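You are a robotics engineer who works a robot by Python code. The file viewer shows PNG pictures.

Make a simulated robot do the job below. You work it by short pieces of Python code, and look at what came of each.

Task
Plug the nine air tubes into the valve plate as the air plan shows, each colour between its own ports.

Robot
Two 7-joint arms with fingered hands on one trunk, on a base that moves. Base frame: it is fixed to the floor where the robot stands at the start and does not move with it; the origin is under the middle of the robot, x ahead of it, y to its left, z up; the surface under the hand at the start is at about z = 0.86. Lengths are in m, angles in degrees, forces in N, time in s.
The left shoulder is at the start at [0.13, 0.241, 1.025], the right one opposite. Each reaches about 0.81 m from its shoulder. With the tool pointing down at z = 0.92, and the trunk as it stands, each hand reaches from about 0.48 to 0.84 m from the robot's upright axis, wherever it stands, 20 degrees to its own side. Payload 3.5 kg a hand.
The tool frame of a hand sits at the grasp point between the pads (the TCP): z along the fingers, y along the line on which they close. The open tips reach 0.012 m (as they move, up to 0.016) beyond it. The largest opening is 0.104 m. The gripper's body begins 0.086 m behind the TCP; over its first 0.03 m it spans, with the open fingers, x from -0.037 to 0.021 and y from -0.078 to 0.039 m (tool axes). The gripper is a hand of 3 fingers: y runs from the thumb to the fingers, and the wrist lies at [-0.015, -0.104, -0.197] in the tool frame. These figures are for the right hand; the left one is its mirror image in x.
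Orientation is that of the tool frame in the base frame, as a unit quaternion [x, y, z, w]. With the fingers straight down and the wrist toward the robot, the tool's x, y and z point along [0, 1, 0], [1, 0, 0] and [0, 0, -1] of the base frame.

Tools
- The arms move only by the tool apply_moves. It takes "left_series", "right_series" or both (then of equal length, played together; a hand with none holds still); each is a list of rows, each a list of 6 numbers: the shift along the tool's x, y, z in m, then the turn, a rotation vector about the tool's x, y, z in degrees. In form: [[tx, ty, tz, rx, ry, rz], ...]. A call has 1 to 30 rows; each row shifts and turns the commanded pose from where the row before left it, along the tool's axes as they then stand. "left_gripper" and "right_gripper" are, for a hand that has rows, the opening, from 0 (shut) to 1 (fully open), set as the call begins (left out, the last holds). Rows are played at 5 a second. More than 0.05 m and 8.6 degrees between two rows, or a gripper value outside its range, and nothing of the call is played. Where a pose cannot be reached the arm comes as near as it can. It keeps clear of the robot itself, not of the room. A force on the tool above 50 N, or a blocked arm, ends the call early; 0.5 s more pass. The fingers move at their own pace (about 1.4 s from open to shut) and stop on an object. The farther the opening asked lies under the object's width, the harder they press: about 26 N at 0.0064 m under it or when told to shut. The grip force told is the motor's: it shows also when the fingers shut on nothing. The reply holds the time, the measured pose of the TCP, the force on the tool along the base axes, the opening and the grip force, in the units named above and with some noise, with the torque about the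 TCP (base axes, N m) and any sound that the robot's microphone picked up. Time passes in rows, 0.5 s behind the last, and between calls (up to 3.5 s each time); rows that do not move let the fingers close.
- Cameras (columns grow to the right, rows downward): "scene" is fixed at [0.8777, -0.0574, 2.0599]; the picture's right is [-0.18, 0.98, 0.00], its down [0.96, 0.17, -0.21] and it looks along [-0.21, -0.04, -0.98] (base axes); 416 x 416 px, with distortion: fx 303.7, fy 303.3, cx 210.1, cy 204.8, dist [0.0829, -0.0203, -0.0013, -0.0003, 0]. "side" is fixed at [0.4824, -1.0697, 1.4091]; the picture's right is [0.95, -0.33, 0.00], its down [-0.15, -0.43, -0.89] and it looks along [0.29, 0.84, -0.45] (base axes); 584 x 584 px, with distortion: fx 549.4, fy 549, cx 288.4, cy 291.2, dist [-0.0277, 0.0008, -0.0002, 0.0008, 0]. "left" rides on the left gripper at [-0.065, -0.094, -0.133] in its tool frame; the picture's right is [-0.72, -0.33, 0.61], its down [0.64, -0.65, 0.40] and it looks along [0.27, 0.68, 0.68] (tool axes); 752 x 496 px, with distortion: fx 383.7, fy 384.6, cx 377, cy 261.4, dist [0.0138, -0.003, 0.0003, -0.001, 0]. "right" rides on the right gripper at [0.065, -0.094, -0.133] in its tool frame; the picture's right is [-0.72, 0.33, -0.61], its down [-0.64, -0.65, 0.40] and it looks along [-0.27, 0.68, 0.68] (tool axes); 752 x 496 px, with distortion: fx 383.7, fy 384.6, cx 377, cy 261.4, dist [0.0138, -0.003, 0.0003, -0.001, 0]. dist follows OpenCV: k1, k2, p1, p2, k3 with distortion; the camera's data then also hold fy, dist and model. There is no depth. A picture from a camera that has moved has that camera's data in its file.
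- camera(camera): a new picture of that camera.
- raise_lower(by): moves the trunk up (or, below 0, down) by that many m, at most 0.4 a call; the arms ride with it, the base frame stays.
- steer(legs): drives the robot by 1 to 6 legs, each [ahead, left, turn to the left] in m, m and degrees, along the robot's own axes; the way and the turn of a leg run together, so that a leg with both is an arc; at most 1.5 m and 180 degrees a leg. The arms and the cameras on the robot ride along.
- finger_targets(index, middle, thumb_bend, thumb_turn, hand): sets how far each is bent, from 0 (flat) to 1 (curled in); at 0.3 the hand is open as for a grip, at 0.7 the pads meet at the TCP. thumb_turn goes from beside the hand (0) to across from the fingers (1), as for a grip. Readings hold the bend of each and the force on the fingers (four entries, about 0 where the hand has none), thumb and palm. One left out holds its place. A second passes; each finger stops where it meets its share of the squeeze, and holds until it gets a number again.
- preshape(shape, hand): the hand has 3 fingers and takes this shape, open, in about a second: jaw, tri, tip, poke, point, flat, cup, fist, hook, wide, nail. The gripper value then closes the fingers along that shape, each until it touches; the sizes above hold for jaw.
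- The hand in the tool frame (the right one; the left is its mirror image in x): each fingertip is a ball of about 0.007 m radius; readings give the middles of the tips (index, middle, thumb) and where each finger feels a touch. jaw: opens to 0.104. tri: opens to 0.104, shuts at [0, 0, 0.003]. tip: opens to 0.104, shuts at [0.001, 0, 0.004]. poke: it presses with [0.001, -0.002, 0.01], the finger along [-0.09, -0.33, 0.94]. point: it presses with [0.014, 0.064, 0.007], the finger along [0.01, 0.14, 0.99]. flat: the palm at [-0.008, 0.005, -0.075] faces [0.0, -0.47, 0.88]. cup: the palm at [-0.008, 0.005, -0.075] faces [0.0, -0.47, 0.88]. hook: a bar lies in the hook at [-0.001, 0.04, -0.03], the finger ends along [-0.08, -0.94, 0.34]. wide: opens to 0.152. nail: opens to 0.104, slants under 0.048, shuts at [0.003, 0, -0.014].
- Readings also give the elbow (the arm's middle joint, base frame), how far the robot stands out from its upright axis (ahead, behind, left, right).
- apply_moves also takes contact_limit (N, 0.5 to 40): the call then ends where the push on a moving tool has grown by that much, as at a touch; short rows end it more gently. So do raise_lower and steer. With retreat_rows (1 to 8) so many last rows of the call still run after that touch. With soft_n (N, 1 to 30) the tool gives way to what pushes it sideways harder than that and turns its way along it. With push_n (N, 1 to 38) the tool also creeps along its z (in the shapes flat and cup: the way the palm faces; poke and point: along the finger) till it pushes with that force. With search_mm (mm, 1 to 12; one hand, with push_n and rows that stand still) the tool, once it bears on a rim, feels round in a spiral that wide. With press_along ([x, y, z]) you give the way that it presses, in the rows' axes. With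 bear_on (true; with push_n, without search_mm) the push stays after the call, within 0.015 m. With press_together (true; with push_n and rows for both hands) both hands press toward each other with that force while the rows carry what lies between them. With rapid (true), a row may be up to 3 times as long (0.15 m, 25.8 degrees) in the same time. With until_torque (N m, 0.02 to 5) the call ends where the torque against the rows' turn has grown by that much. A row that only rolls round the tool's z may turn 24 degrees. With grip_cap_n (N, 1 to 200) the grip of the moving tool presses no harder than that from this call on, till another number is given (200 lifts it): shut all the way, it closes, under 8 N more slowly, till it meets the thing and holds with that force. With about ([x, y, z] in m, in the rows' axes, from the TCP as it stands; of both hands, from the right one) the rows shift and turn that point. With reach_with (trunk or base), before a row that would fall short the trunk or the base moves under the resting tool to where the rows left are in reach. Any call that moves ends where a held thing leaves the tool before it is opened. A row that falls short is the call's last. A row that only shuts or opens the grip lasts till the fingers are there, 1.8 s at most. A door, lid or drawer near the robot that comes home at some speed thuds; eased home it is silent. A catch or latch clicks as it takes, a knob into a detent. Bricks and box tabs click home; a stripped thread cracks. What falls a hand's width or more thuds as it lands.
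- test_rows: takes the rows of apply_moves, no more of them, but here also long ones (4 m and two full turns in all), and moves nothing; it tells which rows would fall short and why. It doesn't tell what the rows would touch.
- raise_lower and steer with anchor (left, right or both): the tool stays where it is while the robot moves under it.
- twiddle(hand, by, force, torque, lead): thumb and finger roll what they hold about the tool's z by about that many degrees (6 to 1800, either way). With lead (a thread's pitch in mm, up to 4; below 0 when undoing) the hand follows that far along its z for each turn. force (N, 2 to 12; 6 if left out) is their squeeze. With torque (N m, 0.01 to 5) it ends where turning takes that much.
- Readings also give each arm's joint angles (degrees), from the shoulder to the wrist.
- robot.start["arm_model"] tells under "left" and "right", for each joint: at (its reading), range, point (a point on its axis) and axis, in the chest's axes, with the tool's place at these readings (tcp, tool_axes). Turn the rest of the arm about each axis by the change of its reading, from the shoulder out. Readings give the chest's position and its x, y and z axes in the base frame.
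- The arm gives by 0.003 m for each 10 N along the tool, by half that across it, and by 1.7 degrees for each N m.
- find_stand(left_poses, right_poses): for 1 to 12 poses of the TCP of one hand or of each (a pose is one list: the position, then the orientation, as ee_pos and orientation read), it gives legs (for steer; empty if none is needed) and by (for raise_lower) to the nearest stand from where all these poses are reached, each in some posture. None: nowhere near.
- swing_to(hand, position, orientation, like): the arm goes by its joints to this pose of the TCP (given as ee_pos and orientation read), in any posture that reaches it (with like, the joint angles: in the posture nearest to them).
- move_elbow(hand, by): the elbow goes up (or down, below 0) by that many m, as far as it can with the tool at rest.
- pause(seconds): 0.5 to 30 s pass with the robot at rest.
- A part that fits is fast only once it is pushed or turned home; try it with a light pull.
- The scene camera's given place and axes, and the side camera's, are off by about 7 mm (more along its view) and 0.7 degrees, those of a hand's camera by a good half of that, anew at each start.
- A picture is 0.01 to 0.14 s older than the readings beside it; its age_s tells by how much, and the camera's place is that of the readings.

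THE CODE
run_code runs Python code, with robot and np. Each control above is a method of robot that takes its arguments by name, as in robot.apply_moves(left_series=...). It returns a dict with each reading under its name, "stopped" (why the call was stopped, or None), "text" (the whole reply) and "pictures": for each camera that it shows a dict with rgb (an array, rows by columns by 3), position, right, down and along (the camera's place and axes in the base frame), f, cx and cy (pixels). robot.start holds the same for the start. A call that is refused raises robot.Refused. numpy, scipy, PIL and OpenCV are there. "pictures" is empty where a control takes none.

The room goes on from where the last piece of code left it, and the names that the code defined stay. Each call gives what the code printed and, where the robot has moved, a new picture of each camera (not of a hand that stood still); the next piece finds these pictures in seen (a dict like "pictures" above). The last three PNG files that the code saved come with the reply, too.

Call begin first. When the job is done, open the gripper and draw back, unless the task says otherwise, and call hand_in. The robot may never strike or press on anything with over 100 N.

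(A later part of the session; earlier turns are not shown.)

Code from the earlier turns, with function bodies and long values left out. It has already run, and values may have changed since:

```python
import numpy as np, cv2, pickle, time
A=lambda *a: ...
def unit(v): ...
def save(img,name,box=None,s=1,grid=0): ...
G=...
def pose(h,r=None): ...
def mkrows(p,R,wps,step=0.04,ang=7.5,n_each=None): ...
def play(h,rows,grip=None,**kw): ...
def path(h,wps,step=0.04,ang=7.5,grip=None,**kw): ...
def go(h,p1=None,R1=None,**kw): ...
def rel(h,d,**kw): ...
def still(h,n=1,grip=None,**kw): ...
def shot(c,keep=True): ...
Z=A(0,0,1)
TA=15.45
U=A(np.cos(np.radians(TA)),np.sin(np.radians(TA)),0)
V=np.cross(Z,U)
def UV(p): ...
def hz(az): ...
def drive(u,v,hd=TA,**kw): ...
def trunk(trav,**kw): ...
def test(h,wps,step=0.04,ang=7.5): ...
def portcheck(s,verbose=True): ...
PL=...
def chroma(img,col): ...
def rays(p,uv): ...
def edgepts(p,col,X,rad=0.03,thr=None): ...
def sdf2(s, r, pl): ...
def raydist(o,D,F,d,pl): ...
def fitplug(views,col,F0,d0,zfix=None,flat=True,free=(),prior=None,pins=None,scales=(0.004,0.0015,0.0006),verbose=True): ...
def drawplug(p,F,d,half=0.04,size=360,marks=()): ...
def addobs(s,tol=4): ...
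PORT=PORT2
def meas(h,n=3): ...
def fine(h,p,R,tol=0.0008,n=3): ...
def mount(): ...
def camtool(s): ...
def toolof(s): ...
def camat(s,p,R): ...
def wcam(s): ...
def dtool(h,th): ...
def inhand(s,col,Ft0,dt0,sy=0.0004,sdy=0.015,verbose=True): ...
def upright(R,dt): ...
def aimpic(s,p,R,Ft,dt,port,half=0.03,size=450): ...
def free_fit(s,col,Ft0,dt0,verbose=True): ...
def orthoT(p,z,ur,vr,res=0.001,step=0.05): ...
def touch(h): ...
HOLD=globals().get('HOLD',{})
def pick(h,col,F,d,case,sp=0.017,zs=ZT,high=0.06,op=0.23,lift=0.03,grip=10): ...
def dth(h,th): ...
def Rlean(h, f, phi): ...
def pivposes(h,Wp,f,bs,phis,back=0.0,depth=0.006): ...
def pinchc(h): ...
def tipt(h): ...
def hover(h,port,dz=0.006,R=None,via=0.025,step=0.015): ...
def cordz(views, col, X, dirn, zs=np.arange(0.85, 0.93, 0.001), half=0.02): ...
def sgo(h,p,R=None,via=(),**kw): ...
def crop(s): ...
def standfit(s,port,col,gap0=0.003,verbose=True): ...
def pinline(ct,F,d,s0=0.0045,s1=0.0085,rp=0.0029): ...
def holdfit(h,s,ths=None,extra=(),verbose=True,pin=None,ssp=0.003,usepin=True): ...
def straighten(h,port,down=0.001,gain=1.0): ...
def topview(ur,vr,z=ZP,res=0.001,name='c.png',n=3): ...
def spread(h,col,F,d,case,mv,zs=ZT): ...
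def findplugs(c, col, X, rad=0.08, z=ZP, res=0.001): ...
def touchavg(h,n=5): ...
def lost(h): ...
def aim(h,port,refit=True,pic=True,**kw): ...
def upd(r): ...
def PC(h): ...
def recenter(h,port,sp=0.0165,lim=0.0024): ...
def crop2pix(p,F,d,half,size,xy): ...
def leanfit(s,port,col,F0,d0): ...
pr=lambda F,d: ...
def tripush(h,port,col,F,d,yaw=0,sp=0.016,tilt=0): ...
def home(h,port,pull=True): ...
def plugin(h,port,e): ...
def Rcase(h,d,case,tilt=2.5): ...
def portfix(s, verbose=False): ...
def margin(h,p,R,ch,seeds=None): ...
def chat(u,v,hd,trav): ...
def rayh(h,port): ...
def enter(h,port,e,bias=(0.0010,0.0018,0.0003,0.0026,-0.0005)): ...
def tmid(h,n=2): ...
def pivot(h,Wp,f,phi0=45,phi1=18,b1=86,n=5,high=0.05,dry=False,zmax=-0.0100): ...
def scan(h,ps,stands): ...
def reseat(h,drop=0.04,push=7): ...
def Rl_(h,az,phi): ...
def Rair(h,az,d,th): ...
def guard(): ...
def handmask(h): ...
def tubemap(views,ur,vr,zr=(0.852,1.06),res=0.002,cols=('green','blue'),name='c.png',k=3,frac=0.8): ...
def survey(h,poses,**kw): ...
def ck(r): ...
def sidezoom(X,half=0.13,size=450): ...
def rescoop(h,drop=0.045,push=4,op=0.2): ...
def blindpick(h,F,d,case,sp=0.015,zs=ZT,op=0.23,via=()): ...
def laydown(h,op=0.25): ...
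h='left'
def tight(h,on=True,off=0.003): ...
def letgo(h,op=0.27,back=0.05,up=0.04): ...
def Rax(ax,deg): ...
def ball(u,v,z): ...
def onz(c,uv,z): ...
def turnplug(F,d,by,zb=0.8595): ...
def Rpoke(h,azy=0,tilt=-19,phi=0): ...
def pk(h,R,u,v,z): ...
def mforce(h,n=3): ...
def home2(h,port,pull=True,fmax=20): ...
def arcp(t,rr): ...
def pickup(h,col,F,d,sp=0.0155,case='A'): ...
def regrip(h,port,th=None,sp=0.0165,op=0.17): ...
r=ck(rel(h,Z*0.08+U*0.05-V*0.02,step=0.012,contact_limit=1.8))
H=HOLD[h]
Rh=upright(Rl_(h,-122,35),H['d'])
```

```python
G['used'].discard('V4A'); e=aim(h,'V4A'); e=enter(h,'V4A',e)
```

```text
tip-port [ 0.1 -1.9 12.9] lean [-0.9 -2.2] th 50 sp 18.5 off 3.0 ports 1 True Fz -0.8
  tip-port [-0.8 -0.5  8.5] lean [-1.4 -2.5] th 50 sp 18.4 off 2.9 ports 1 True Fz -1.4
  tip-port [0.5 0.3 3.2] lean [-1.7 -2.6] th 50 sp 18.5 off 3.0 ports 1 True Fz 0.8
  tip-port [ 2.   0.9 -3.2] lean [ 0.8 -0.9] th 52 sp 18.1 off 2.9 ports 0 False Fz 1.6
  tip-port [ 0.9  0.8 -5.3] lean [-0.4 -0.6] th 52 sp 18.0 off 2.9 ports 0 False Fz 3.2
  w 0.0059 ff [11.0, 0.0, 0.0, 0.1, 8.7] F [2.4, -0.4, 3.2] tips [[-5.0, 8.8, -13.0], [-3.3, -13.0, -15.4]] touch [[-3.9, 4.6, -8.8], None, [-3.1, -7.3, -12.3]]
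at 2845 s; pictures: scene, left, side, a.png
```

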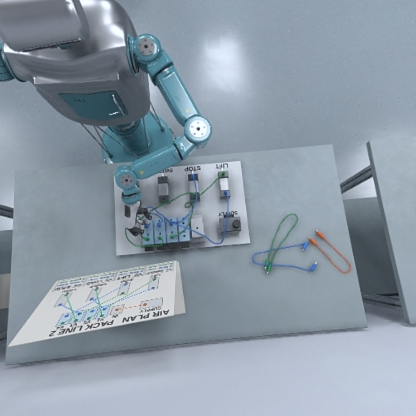

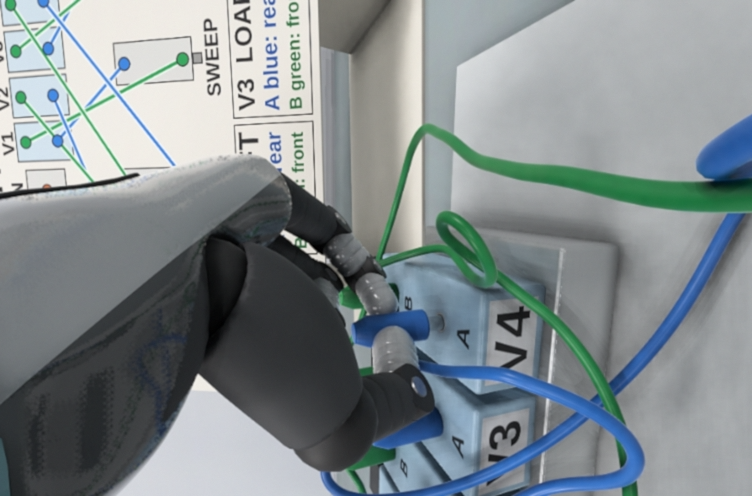

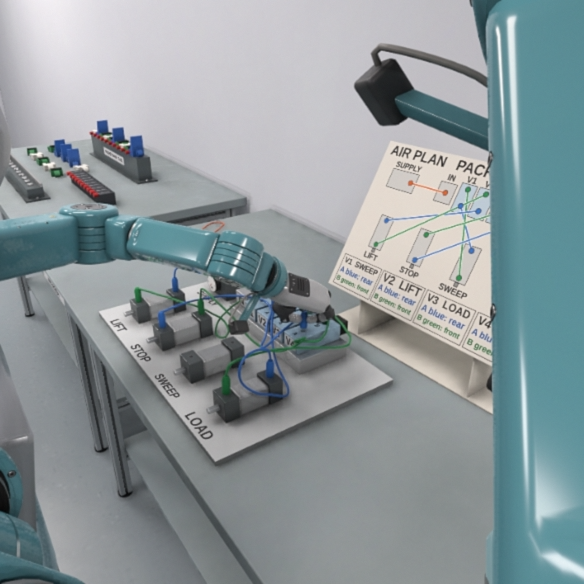

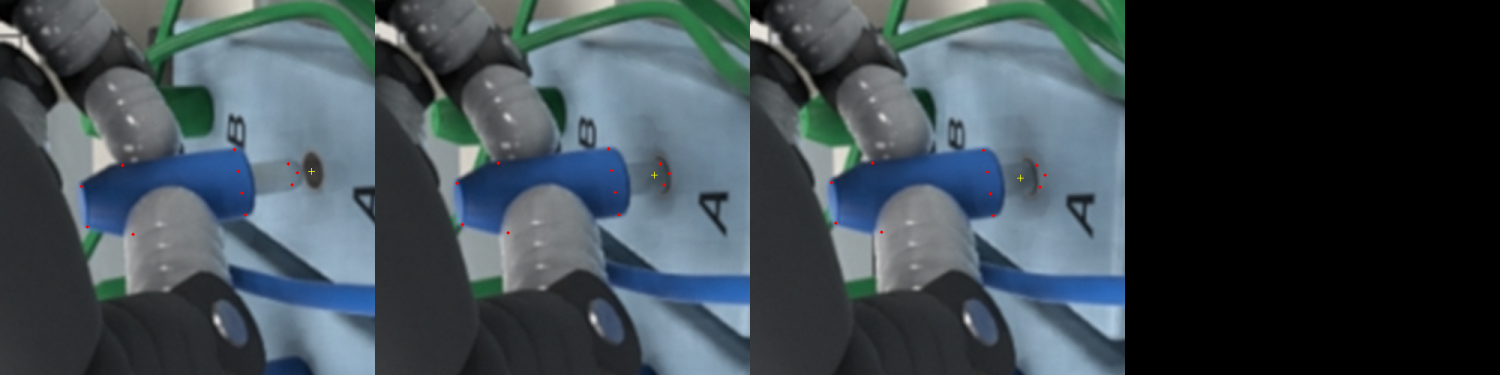

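```python
t_=open('lib33.py').read().replace("def home2(h,port,pull=True,fmax=20):","def home2(h,port,pull=True,fmax=20,cap=200):").replace("grip_cap_n=200","grip_cap_n=cap").replace("H['sp']=sp; sp0=sp0 or sp","H['sp']=sp; sp0=sp0 or sp; off=np.linalg.norm(F-PC(h)-sp*d)").replace("sp %.1f tot %s'","sp %.1f off %.1f g %.0f tot %s'").replace("sp*1000,(UV(tot)","sp*1000,off*1000,G['st'][h+'_finger forces'][0],(UV(tot)").replace("or sp<0.0105 or sp<sp0-0.004: break","or sp<0.0105 or sp<sp0-0.006 or (off>0.0062 and not snap): break")
open('lib33.py','w').write(t_); exec(t_); home2(h,'V4A',cap=16)
```

```text
F[ 1.6 -1.5  3.5] gap 6.4 lean [1. 5.] sp 18.2 off 1.4 g 16 tot [ 1.6 -0.9]
  F[ 0.8 -0.8  4.9] gap 6.5 lean [1. 6.] sp 17.9 off 1.3 g 15 tot [ 2.  -1.2]
  F[ 0.2 -1.1  6.9] gap 6.3 lean [1. 7.] sp 17.6 off 1.6 g 15 tot [ 2.2 -1.4]
  F[-0.6 -0.1  6.4] gap 6.8 lean [3. 7.] sp 16.1 off 2.1 g 15 tot [ 2.2 -1.6]
  F[-2.   0.6  9.4] gap 6.0 lean [4. 7.] sp 15.7 off 2.6 g 14 tot [ 2.2 -1.6]
  F[-2.5  1.  10.7] gap 5.8 lean [3. 7.] sp 15.5 off 2.8 g 14 tot [ 1.8 -1.5]
  F[-2.5  1.3 10.4] gap 5.8 lean [4. 7.] sp 15.6 off 2.8 g 14 tot [ 1.2 -1.3]
  F[-0.1 -0.6 10.6] gap 6.3 lean [5. 8.] sp 15.1 off 2.7 g 15 tot [ 0.7 -1. ]
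  F[-1.3 -0.5  9. ] gap 6.4 lean [13.  9.] sp 13.5 off 3.3 g 14 tot [ 0.7 -1. ]
  F[ 0.   1.  12.4] gap 5.5 lean [9. 8.] sp 12.4 off 3.3 g 14 tot [ 0.4 -1.1]
Traceback (most recent call last):
  File "code269", line 2, in <module>
    open('lib33.py','w').write(t_); exec(t_); home2(h,'V4A',cap=16)
                                              ~~~~~^^^^^^^^^^^^^^^^
RuntimeError: no snap
at 2860 s; pictures: scene, left, side, b.png
```

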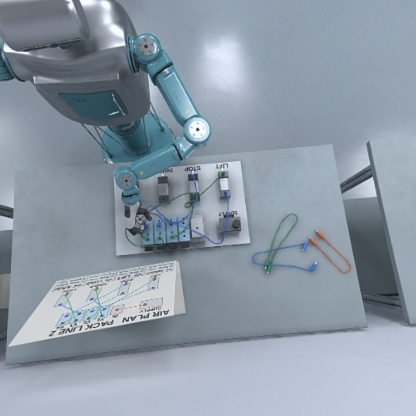

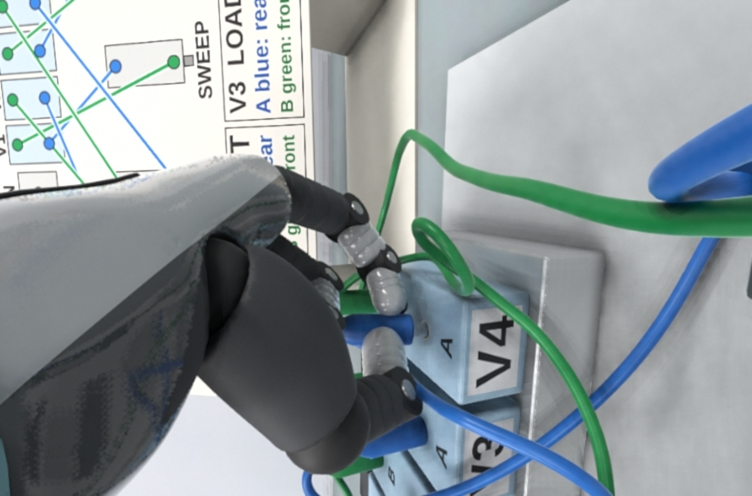

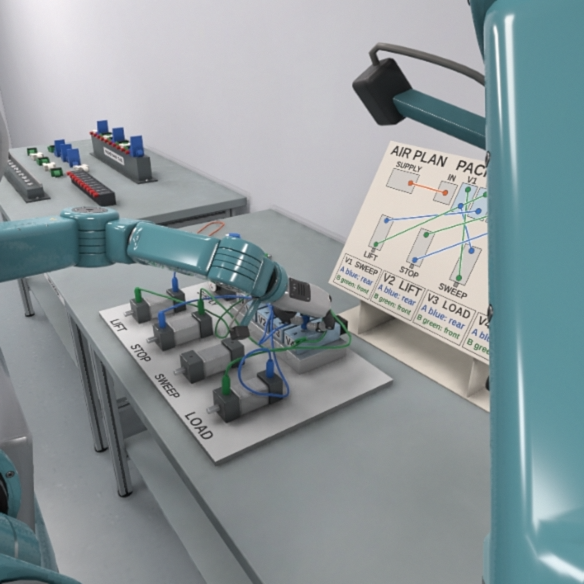

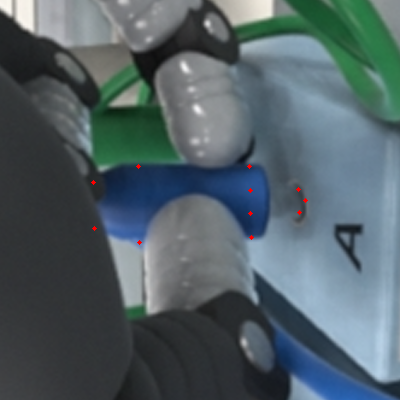

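```python
f,_=mforce(h); print(UV(f)); touch(h); print(G['st'][h+'_fingertips'],G['st'][h+'_bend'])
tight(h,False); s=shot(h); F,d,c,pp,RR=standfit(s,'V4A','blue',0.006); save(drawplug(c,F,d,0.04,700),'a.png'); save(sidezoom(PORT['V4A'],0.08,700),'b.png')
print('plug in tool',(RR.T@(F-pp)*1000).round(1),(RR.T@d).round(2))
```

```text
[-0.3253  0.287  12.86  ]
  w 0.0047 ff [14.4, 0.0, 0.0, 0.0, 18.2] F [-1.2, 0.9, 11.5] tips [[-8.7, 8.7, -12.7], [0.5, -11.3, -16.4]] touch [[-5.0, 5.0, -6.8], None, [-0.8, -6.6, -11.0]]
[[-0.0087, 0.0087, -0.0127], [0.0087, -0.0023, -0.0595], [0.0005, -0.0113, -0.0164]] [0.75, 1.0, 1.0, 1.0]
  standing: gap 5.5 mm xy [ 0.7 -0.7] lean [-4.2  4.2]
plug in tool [-6.7 -3.4 -2.9] [-0.58 -0.13  0.8 ]
at 2862 s; pictures: scene, side, a.png, b.png
```

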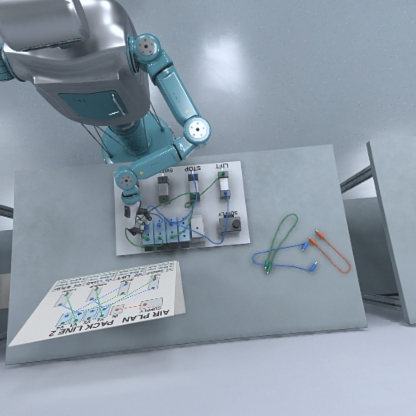

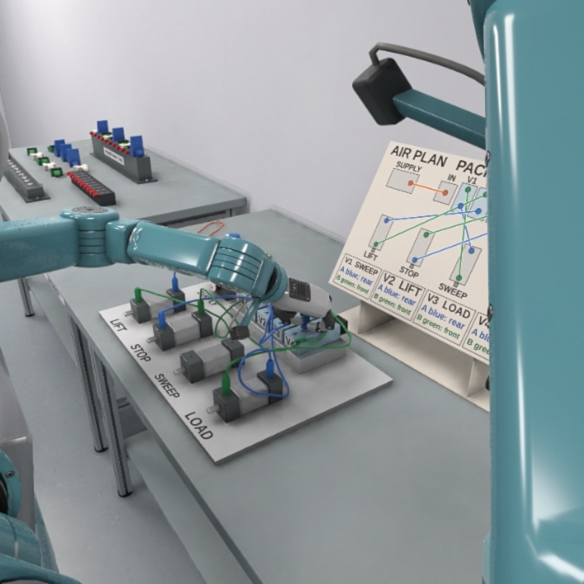

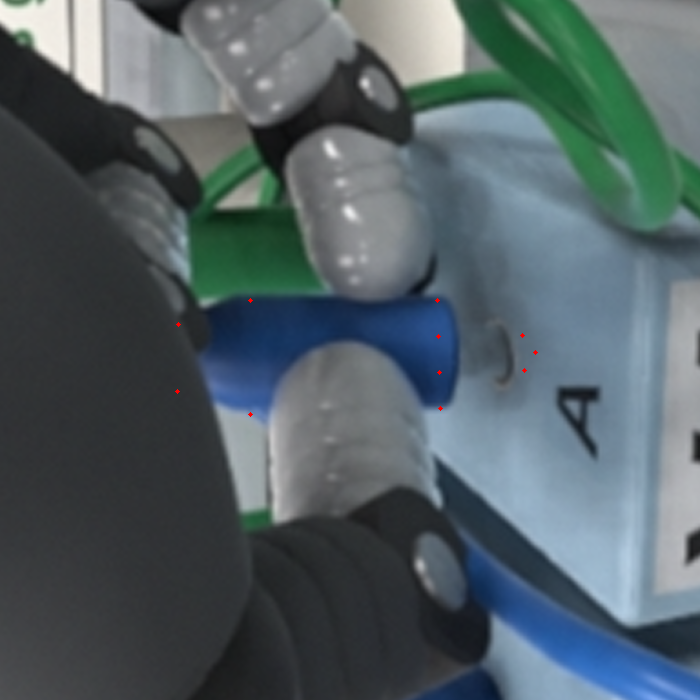

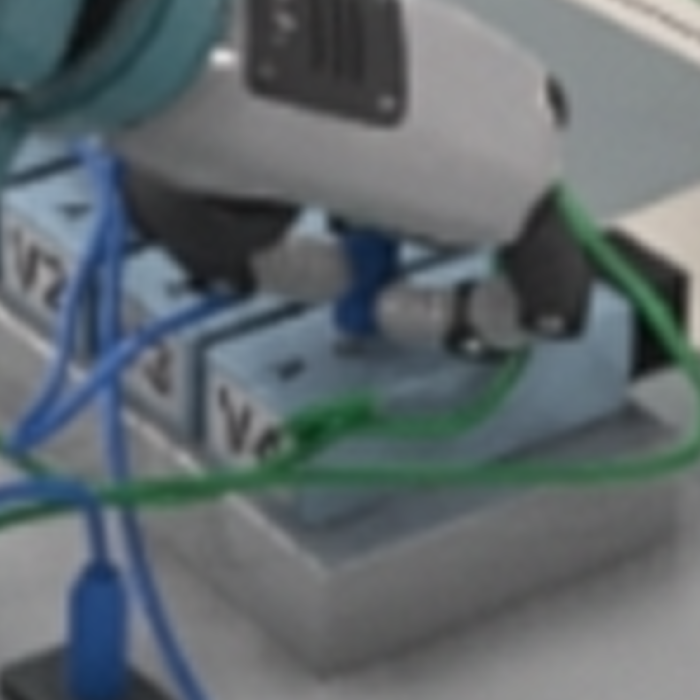

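```python
for i in range(8):
    fl=f*A(1,1,0); m=np.clip(fl*0.00015,-0.0005,0.0005); m[2]=min(0.0015,max(0.0004,(f[2]-2.5)*0.00022)); rel(h,m,step=0.002); f,_=mforce(h); print(UV(f).round(1),end=' ')
    if f[2]<4: break
touch(h); s=shot(h); F,d,c,pp,RR=standfit(s,'V4A','blue',0.006); a=[drawplug(c,F,d,0.04,500)]
still(h,3,grip_cap_n=5,grip=0.0); f,_=mforce(h); print(UV(f).round(1)); touch(h); s=shot(h); F,d,c,pp,RR=standfit(s,'V4A','blue',0.006); a.append(drawplug(c,F,d,0.04,500)); save(np.hstack(a),'a.png')
```

```text
[ 0.4 -1.   9.2] [-1.5  0.3  7.9] [ 0.3 -0.6  5.1] [-1.8 -0.4  4.8] [-1.6 -0.   4.6] [ 0.6 -0.7  3.6]   w 0.0044 ff [13.8, 0.0, 0.0, 0.0, 14.2] F [0.2, -0.6, 3.3] tips [[-8.7, 8.7, -12.7], [-0.2, -11.7, -14.9]] touch [[-4.6, 4.6, -6.8], None, [0.0, -6.0, -10.3]]
  standing: gap 6.8 mm xy [ 0.7 -0.8] lean [-2.7  4.1]
[-2.3 -1.4  1.5]
  w 0.005 ff [7.4, 0.0, 0.0, 0.1, 8.6] F [-2.3, -1.6, 1.5] tips [[-3.5, 9.2, -12.6], [-1.4, -13.7, -15.5]] touch [[0.9, 3.6, -8.3], None, [2.0, -7.8, -9.0]]
  standing: gap 6.9 mm xy [0.3 0.1] lean [-0.6 -4.1]
at 2871 s; pictures: scene, side, a.png
```

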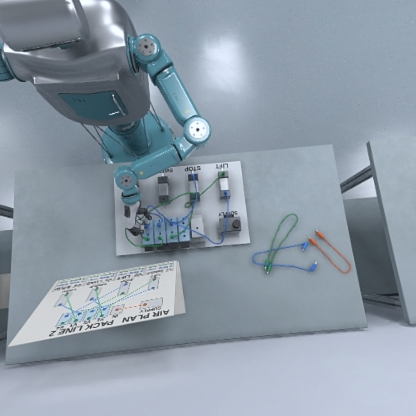

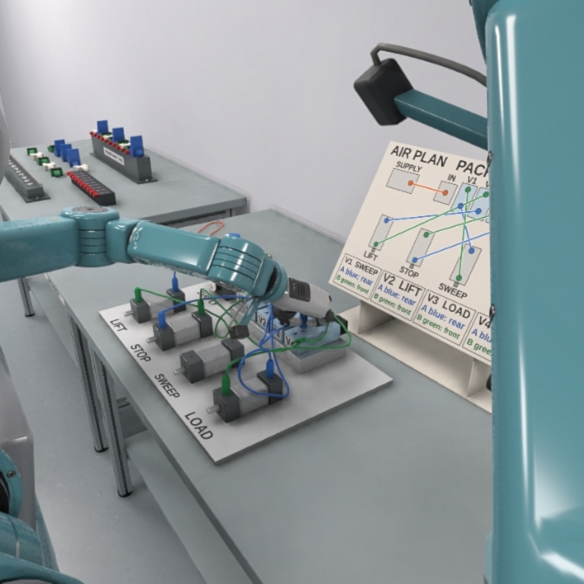

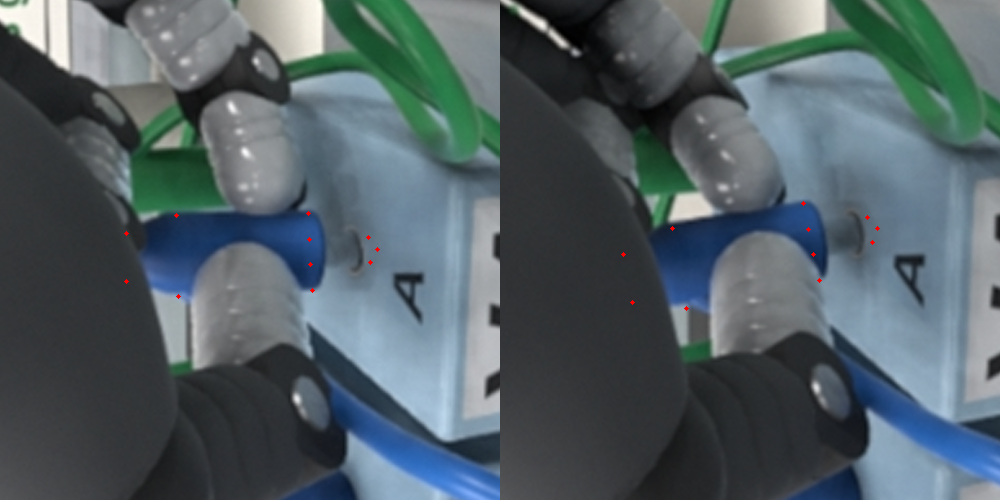

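```python
f_=hz(TA-122); rel(h,f_*0.002-Z*0.0008,step=0.001); f,_=mforce(h); print(UV(f).round(1))
s=shot(h); F,d,c,pp,RR=standfit(s,'V4A','blue',0.006); a=[drawplug(c,F,d,0.04,500)]
still(h,3,grip=0.15); s=shot(h); a.append(drawplug(camat(s,pp,RR),F,d,0.04,500)); save(np.hstack(a),'a.png'); touch(h)
```

```text
[-0.8  0.1  2.5]
  standing: gap 7.0 mm xy [0.2 0.5] lean [-0.4 -4.4]
  w 0.0169 ff [0.0, 0.0, 0.0, 0.0, 0.9] F [0.1, -0.2, 2.9] tips [[-2.9, 15.4, -13.8], [-2.6, -16.8, -15.1]] touch [None, None, [0.5, -9.8, -9.7]]
at 2873 s; pictures: scene, left, side, a.png
```

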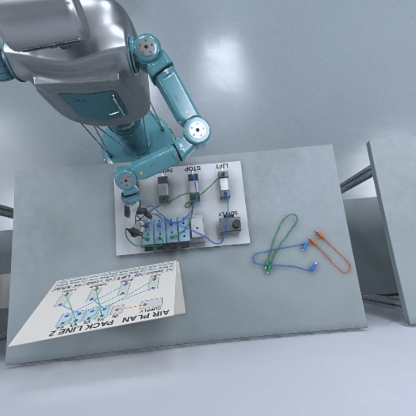

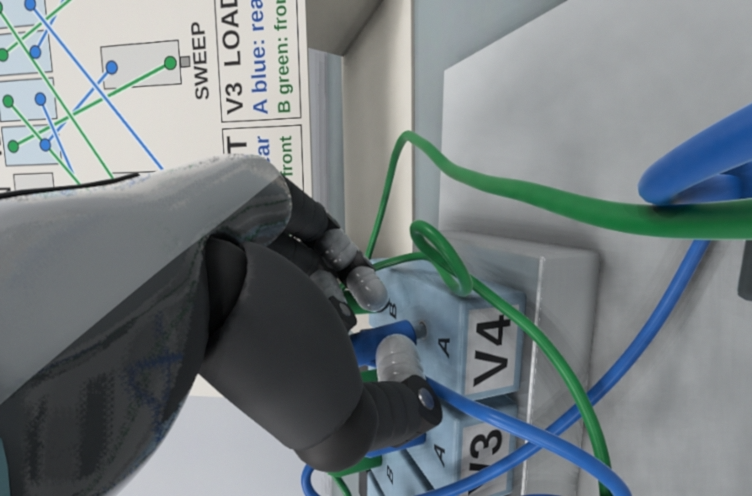

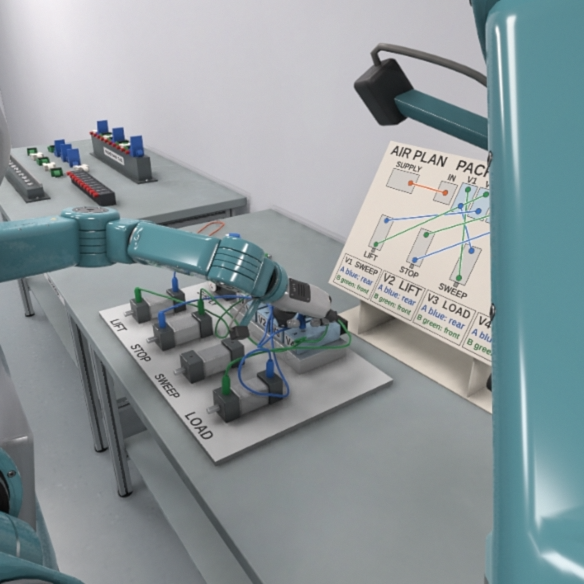

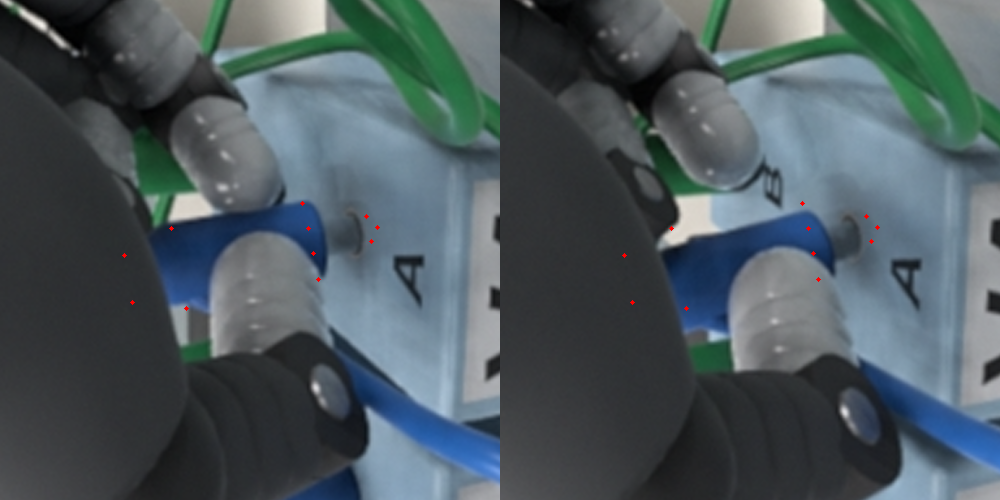

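```python
def leanpose(h,port,col,gap0=0.007,show=True):
    s=shot(h); pp,RR,o=portfix(s); c=camat(s,pp,RR); X=PORT[port]; best=None
    t=G['st'].get(h+'_touch'); tc=None if not t or not t[2] else pp+RR@A(t[2])
    def prior(F,d):
        Q=F+d*((F[2]-X[2])/max(-d[2],0.3)+0.002)
        r=np.r_[(Q-X)[:2]/0.0006,d[:2]/0.25,(F[2]-X[2]-gap0)/0.002]
        if tc is not None:
            v=tc-F; r=np.r_[r,(np.linalg.norm(v-d*(v@d))-0.0058)/0.001]
        return r
    for d0 in [-Z]+[unit(-Z+hz(a)*0.15) for a in (0,90,180,270)]:
        F,d=fitplug([c],col,X-d0*gap0,d0,flat=False,prior=prior,scales=(0.0015,0.0008,0.0005),verbose=False)
        v,ss=raydist(c['position'],rays(c,edgepts(c,col,F-d*0.012)),F,d,PL); sc=np.exp(-(v/0.0004)**2)[ss>-0.031].sum()-0.5*(prior(F,d)**2).sum()
        if best is None or sc>best[0]: best=(sc,F,d)
    sc,F,d=best; Ft,dt=RR.T@(F-pp),RR.T@d; v=Ft-PC(h); sp=v@dt
    print('  gap %.1f'%((F[2]-X[2])*1000),'lean',np.degrees(UV(d)[:2]).round(1),'tool d',dt.round(2),'sp %.1f'%(sp*1000),'off',((v-dt*sp)*1000).round(1),'score %.0f'%sc,'touch',t)
    return Ft,dt,drawplug(c,F,d,0.04,500)
Ft,dt,im=leanpose(h,'V4A','blue'); save(im,'a.png'); print(PC(h))
```

```text
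gap 5.8 lean [-0.4 -9.9] tool d [-0.72  0.07  0.69] sp 11.0 off [ 5.2 -3.   5.6] score 104 touch [None, None, [0.0005, -0.0098, -0.0097]]
[-0.003  -0.0021 -0.0145]
at 2873 s; pictures: a.png
```

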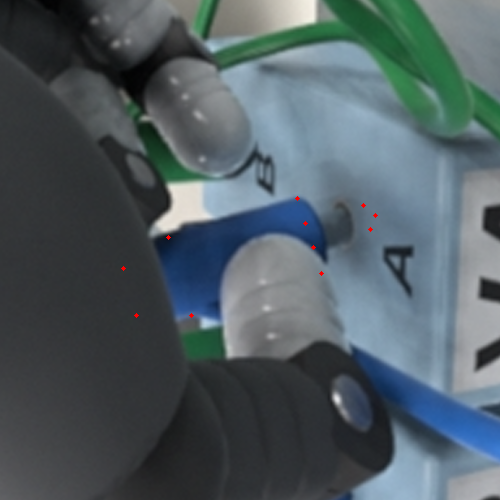

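```python
def shiftto(Ft,dt,sp=0.0165,deep=0.001):
    n=unit(np.cross(dt,[0,1,0])); n*=np.sign(n[2]) if abs(n[2])>0.1 else 1   # outward normal (away from palm)
    return Ft-dt*sp+n*deep-PC(h)
p,R=pose(h); e=shiftto(Ft,dt); print((e*1000).round(1)); a=[]
m1=A(e[0]*0.45,-0.003,e[2]*0.45)
path(h,[(p+R@A(0,-0.0018,0),R),(p+R@m1,R)],step=0.006)
Ft,dt,im=leanpose(h,'V4A','blue'); a.append(im); e=shiftto(Ft,dt); print((e*1000).round(1))
if np.linalg.norm(e)<0.011 and abs(dt[1])<0.35:
    p,R=pose(h); e[1]=np.clip(e[1],-0.002,0.001); path(h,[(p+R@e,R)],step=0.006)
    Ft,dt,im=leanpose(h,'V4A','blue'); a.append(im); e=shiftto(Ft,dt); print((e*1000).round(1))
    if np.hypot(e[0],e[2])<0.003:
        still(h,4,grip=0.0,grip_cap_n=8); touch(h); Ft,dt,im=leanpose(h,'V4A','blue'); a.append(im)
save(np.hstack(a),'a.png')
```

```text
[ 9.8 -3.4  2.6]
  gap 6.0 lean [  4.3 -12.4] tool d [-0.71  0.16  0.69] sp 11.6 off [ 2.4 -2.2  3. ] score 114 touch [None, [0.0099, 0.0019, -0.0259], [0.0004, -0.009, -0.0134]]
[ 6.6 -3.   0.4]
  gap 5.5 lean [  0.3 -16. ] tool d [-0.77  0.13  0.62] sp 17.2 off [0.7 0.3 0.8] score 157 touch [None, [0.0069, 0.0022, -0.0248], None]
[0.8 0.3 2. ]
  w 0.0081 ff [9.1, 0.1, 0.1, 0.0, 6.1] F [1.6, -0.5, 1.2] tips [[-3.7, 10.4, -14.0], [-3.8, -12.1, -16.7]] touch [[-4.9, 6.7, -12.2], None, [-4.0, -7.3, -16.1]]
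  gap 5.6 lean [ -1.4 -13.5] tool d [-0.76  0.09  0.65] sp 16.5 off [ 0.1  0.9 -0. ] score 147 touch [[-0.0049, 0.0067, -0.0122], None, [-0.004, -0.0073, -0.0161]]
at 2877 s; pictures: scene, left, side, a.png
```

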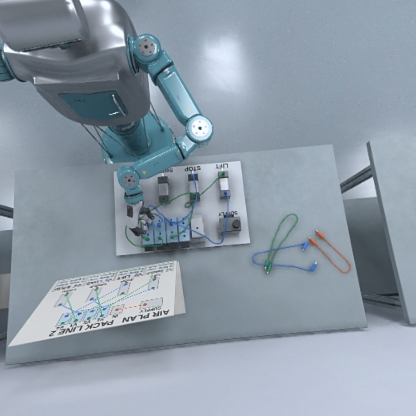

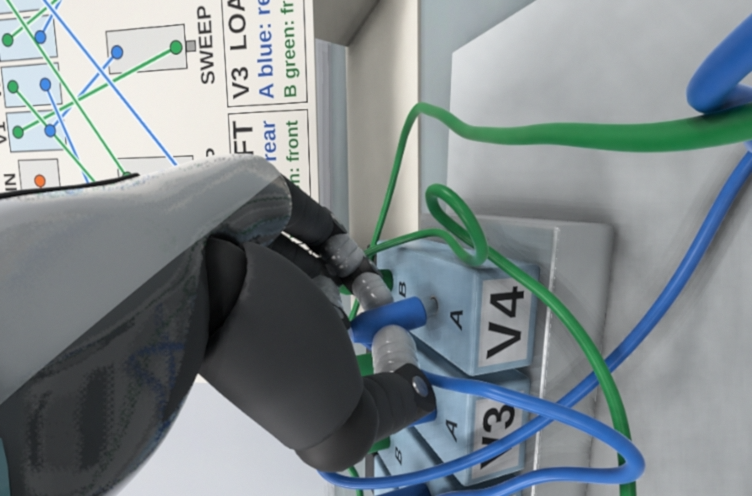

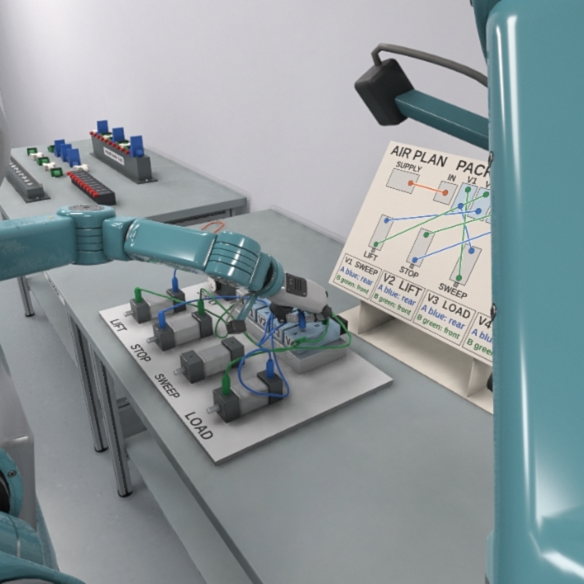

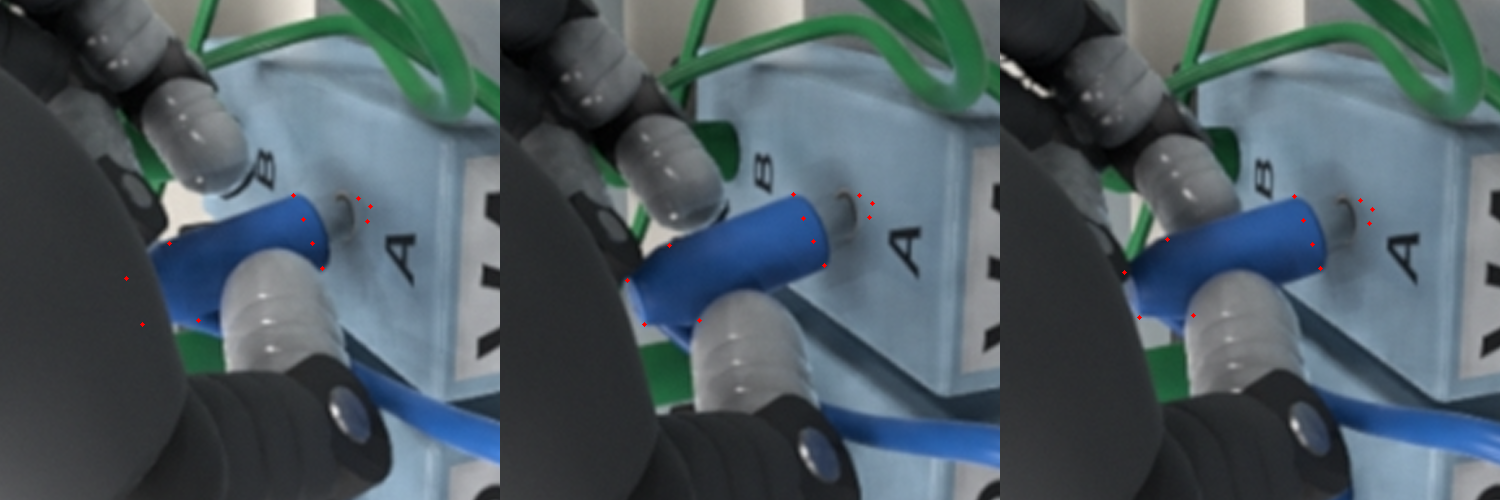

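```python
H=HOLD[h]
def sethold(Ft,dt): H=HOLD[h]; H.update(F=Ft,d=dt,sp=float((Ft-PC(h))@dt),th=float(np.degrees(np.arctan2(dt[2],dt[0]*H['sx']))))
sethold(Ft,dt); still(h,2,grip=0.0,grip_cap_n=10)
for k in range(4):
    p,R=pose(h); dw=R@H['d']; ln=np.hypot(dw[0],dw[1])
    if ln<0.05: break
    m=dw*(H['sp']+0.009)*A(1,1,0); m*=min(1,0.0025/np.linalg.norm(m)); 
    ax=np.cross(dw,-Z); R1=Rax(ax,np.degrees(ln)*0.12)@R; c0=p+R@PC(h)
    go(h,c0+m-R1@PC(h),R1,step=0.001); f,_=mforce(h); print(UV(f).round(1),end=''); Ft,dt,im=leanpose(h,'V4A','blue',0.006); sethold(Ft,dt)
save(im,'a.png')
```

```text
[ 0.6 -0.1  1. ]  gap 5.8 lean [ -5.9 -11.2] tool d [-0.78  0.01  0.62] sp 16.7 off [1.3 1.8 1.6] score 151 touch [[-0.0035, 0.0063, -0.0133], None, [-0.0018, -0.0069, -0.016]]
[0.9 0.6 0.7]  gap 6.9 lean [ 0.4 -5. ] tool d [-0.7   0.05  0.71] sp 16.2 off [0.4 0.6 0.3] score 152 touch [[-0.004, 0.0067, -0.013], None, [-0.0018, -0.0079, -0.0163]]
[1.2 0.2 0.6]  gap 6.1 lean [4.6 0.1] tool d [-0.62  0.07  0.78] sp 16.2 off [0.6 0.7 0.4] score 147 touch [[-0.0042, 0.0058, -0.0128], None, [-0.0019, -0.0067, -0.0163]]
[-0.1  0.8  0.5]  gap 6.7 lean [-3.3 -1.3] tool d [-0.69 -0.03  0.73] sp 16.1 off [0.5 0.7 0.5] score 150 touch [[-0.0036, 0.0056, -0.0131], None, [-0.0015, -0.0072, -0.0153]]
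at 2884 s; pictures: scene, left, side, a.png
```

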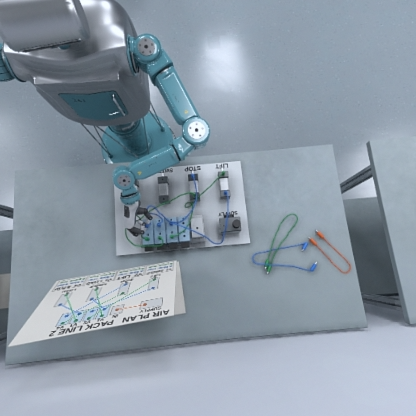

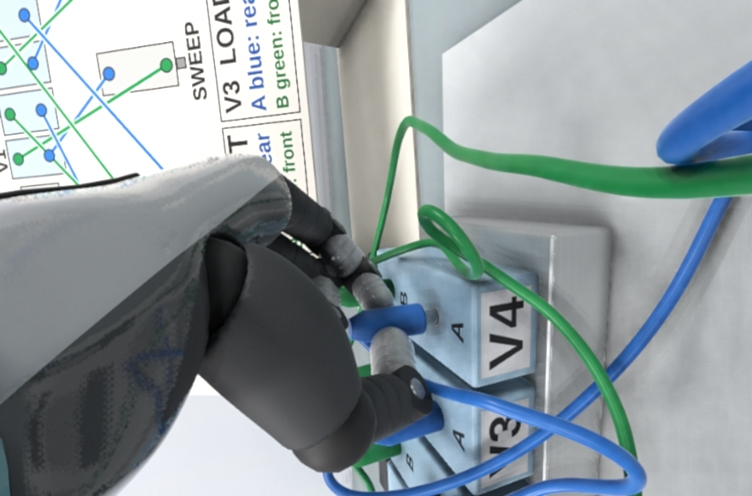

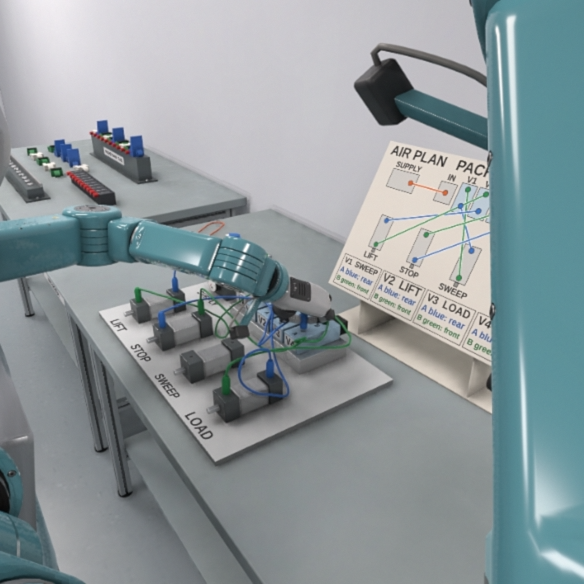

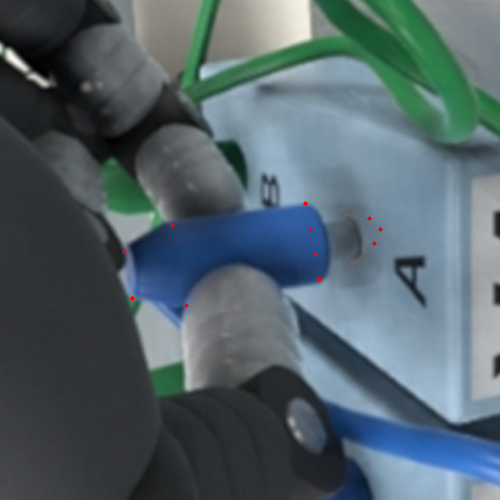

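```python
tight(h,True,0.0008); home(h,'V4A')
```

```text
F[-3.0, -0.2, 12.2] gap 5.5 lean [0. 2.] sp 13.6 off 0.3
  F[-2.0, 0.9, 15.0] gap 5.6 lean [0. 1.] sp 13.1 off 0.3
  F[-1.2, -0.1, 17.4] gap 5.4 lean [1. 1.] sp 12.7 off 0.3
  F[-1.9, 0.1, 19.1] gap 4.6 lean [-1.  1.] sp 12.3 off 0.3
Traceback (most recent call last):
  File "code276", line 1, in <module>
    tight(h,True,0.0008); home(h,'V4A')
                          ~~~~^^^^^^^^^
RuntimeError: no snap
at 2896 s; pictures: scene, left, side, b.png
```

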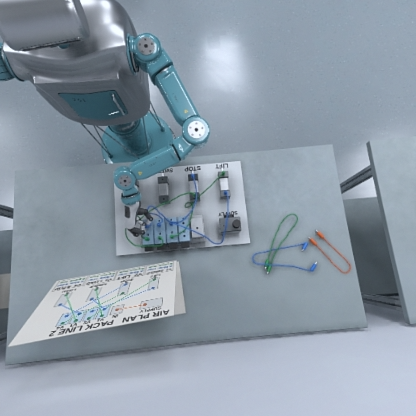

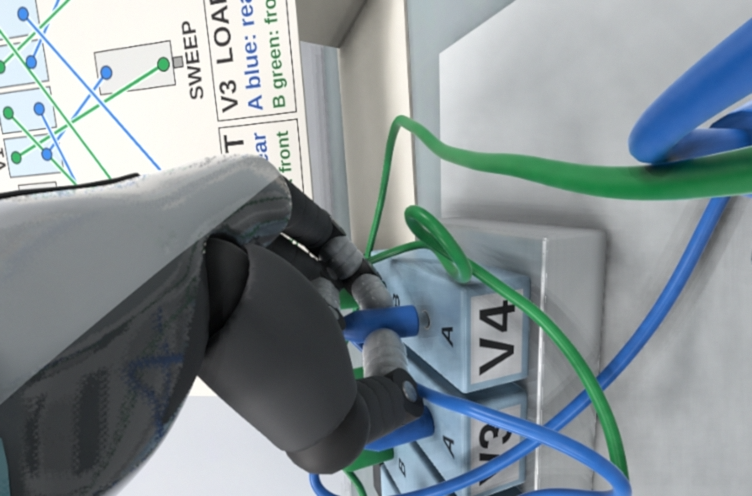

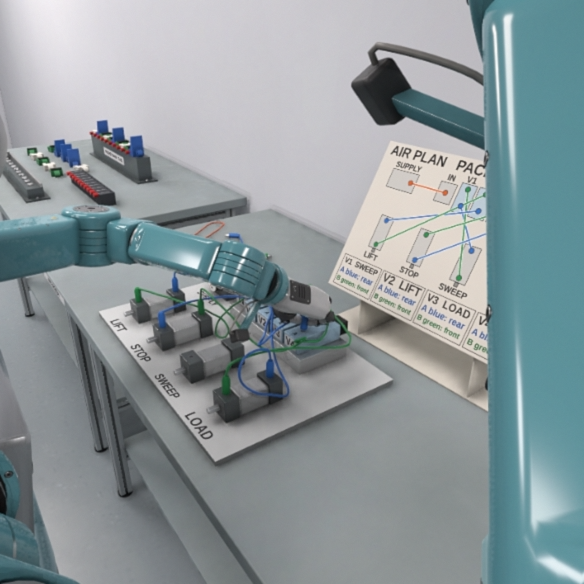

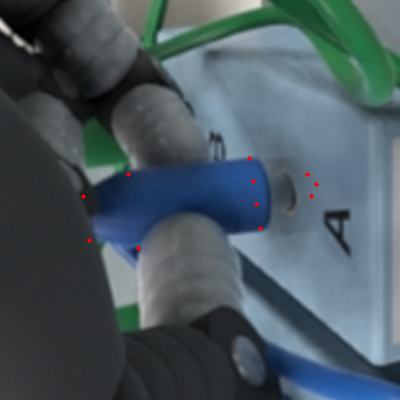

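```python
def pushmore(h,port,fmax=26,n=8,pull=True):
    H=HOLD[h]; snap=G.get('snapped',{}).get(port,False); f,_=mforce(h); log=[]
    for i in range(n):
        fl=f*A(1,1,0); m=np.clip(fl*0.00015,-0.0005,0.0005) if np.linalg.norm(fl)>0.1*f[2]+0.5 else np.zeros(3); m[2]=-0.0015
        r=rel(h,m,step=0.001); sn='snap' in r['text']; f,s2=mforce(h,2); snap|=sn or s2
        if lost(h): print(log); raise RuntimeError('lost')
        s=shot(h); F,d=holdfit(h,s,ths=[H['th']-4,H['th']+4],verbose=False,usepin=False); pp,RR,o=portfix(s)
        dw=RR@d; gap=(pp+RR@F-PORT[port])[2]; sp=(F-PC(h))@d; H['sp']=sp
        log.append('F%s gap %.1f lean %s sp %.1f ff %s'%(UV(f).round(1),gap*1000,np.degrees(UV(dw)[:2]).round(0),sp*1000,G['st'][h+'_finger forces']))
        if (snap and (f[2]>11 and gap<0.0012 or gap<0.0005)) or f[2]>fmax or sp<0.009: break
    print('  '+'\n  '.join(log)); save(drawplug(camtool(s),F,d,0.035,400),'b.png'); G['snapped'][port]=snap
    if not snap: raise RuntimeError('no snap')
    p,R=pose(h); play(h,mkrows(p,R,[(p+A(0,0,f[2]*0.0004),R)],0.002))
    if pull:
        for i in range(10):
            r=rel(h,(0,0,0.0012),step=0.0015); r=still(h,2)
            if r[h+'_force'][2]<-2.3: break
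        s=shot(h); print('  pull',r[h+'_force'],end=''); standfit(s,port,H['col'],0.0)
pushmore(h,'V4A')
```

```text
F[-0.9  1.1 19.6] gap 3.9 lean [1. 1.] sp 12.1 ff [26.5, 0.0, 0.0, 0.0, 29.4, 0.0]
  F[-1.5  1.1 21.9] gap 5.3 lean [2. 1.] sp 11.8 ff [26.6, 0.0, 0.0, 0.1, 29.8, 0.1]
  F[-2.   1.6 23.6] gap 4.9 lean [-1.  1.] sp 11.5 ff [26.9, 0.0, 0.0, 0.1, 30.9, 0.1]
  F[-2.5  2.2 24.3] gap 3.5 lean [0. 1.] sp 10.9 ff [27.2, 0.1, 0.0, 0.1, 31.7, 0.0]
  F[-2.7  2.  27.2] gap 4.1 lean [2. 2.] sp 10.6 ff [27.8, 0.4, 0.0, 0.1, 32.8, 0.0]
Traceback (most recent call last):
  File "code277", line 19, in <module>
    pushmore(h,'V4A')
    ~~~~~~~~^^^^^^^^^
  File "code277", line 12, in pushmore
    if not snap: raise RuntimeError('no snap')
                 ^^^^^^^^^^^^^^^^^^^^^^^^^^^^^
RuntimeError: no snap
at 2902 s; pictures: scene, side, b.png
```

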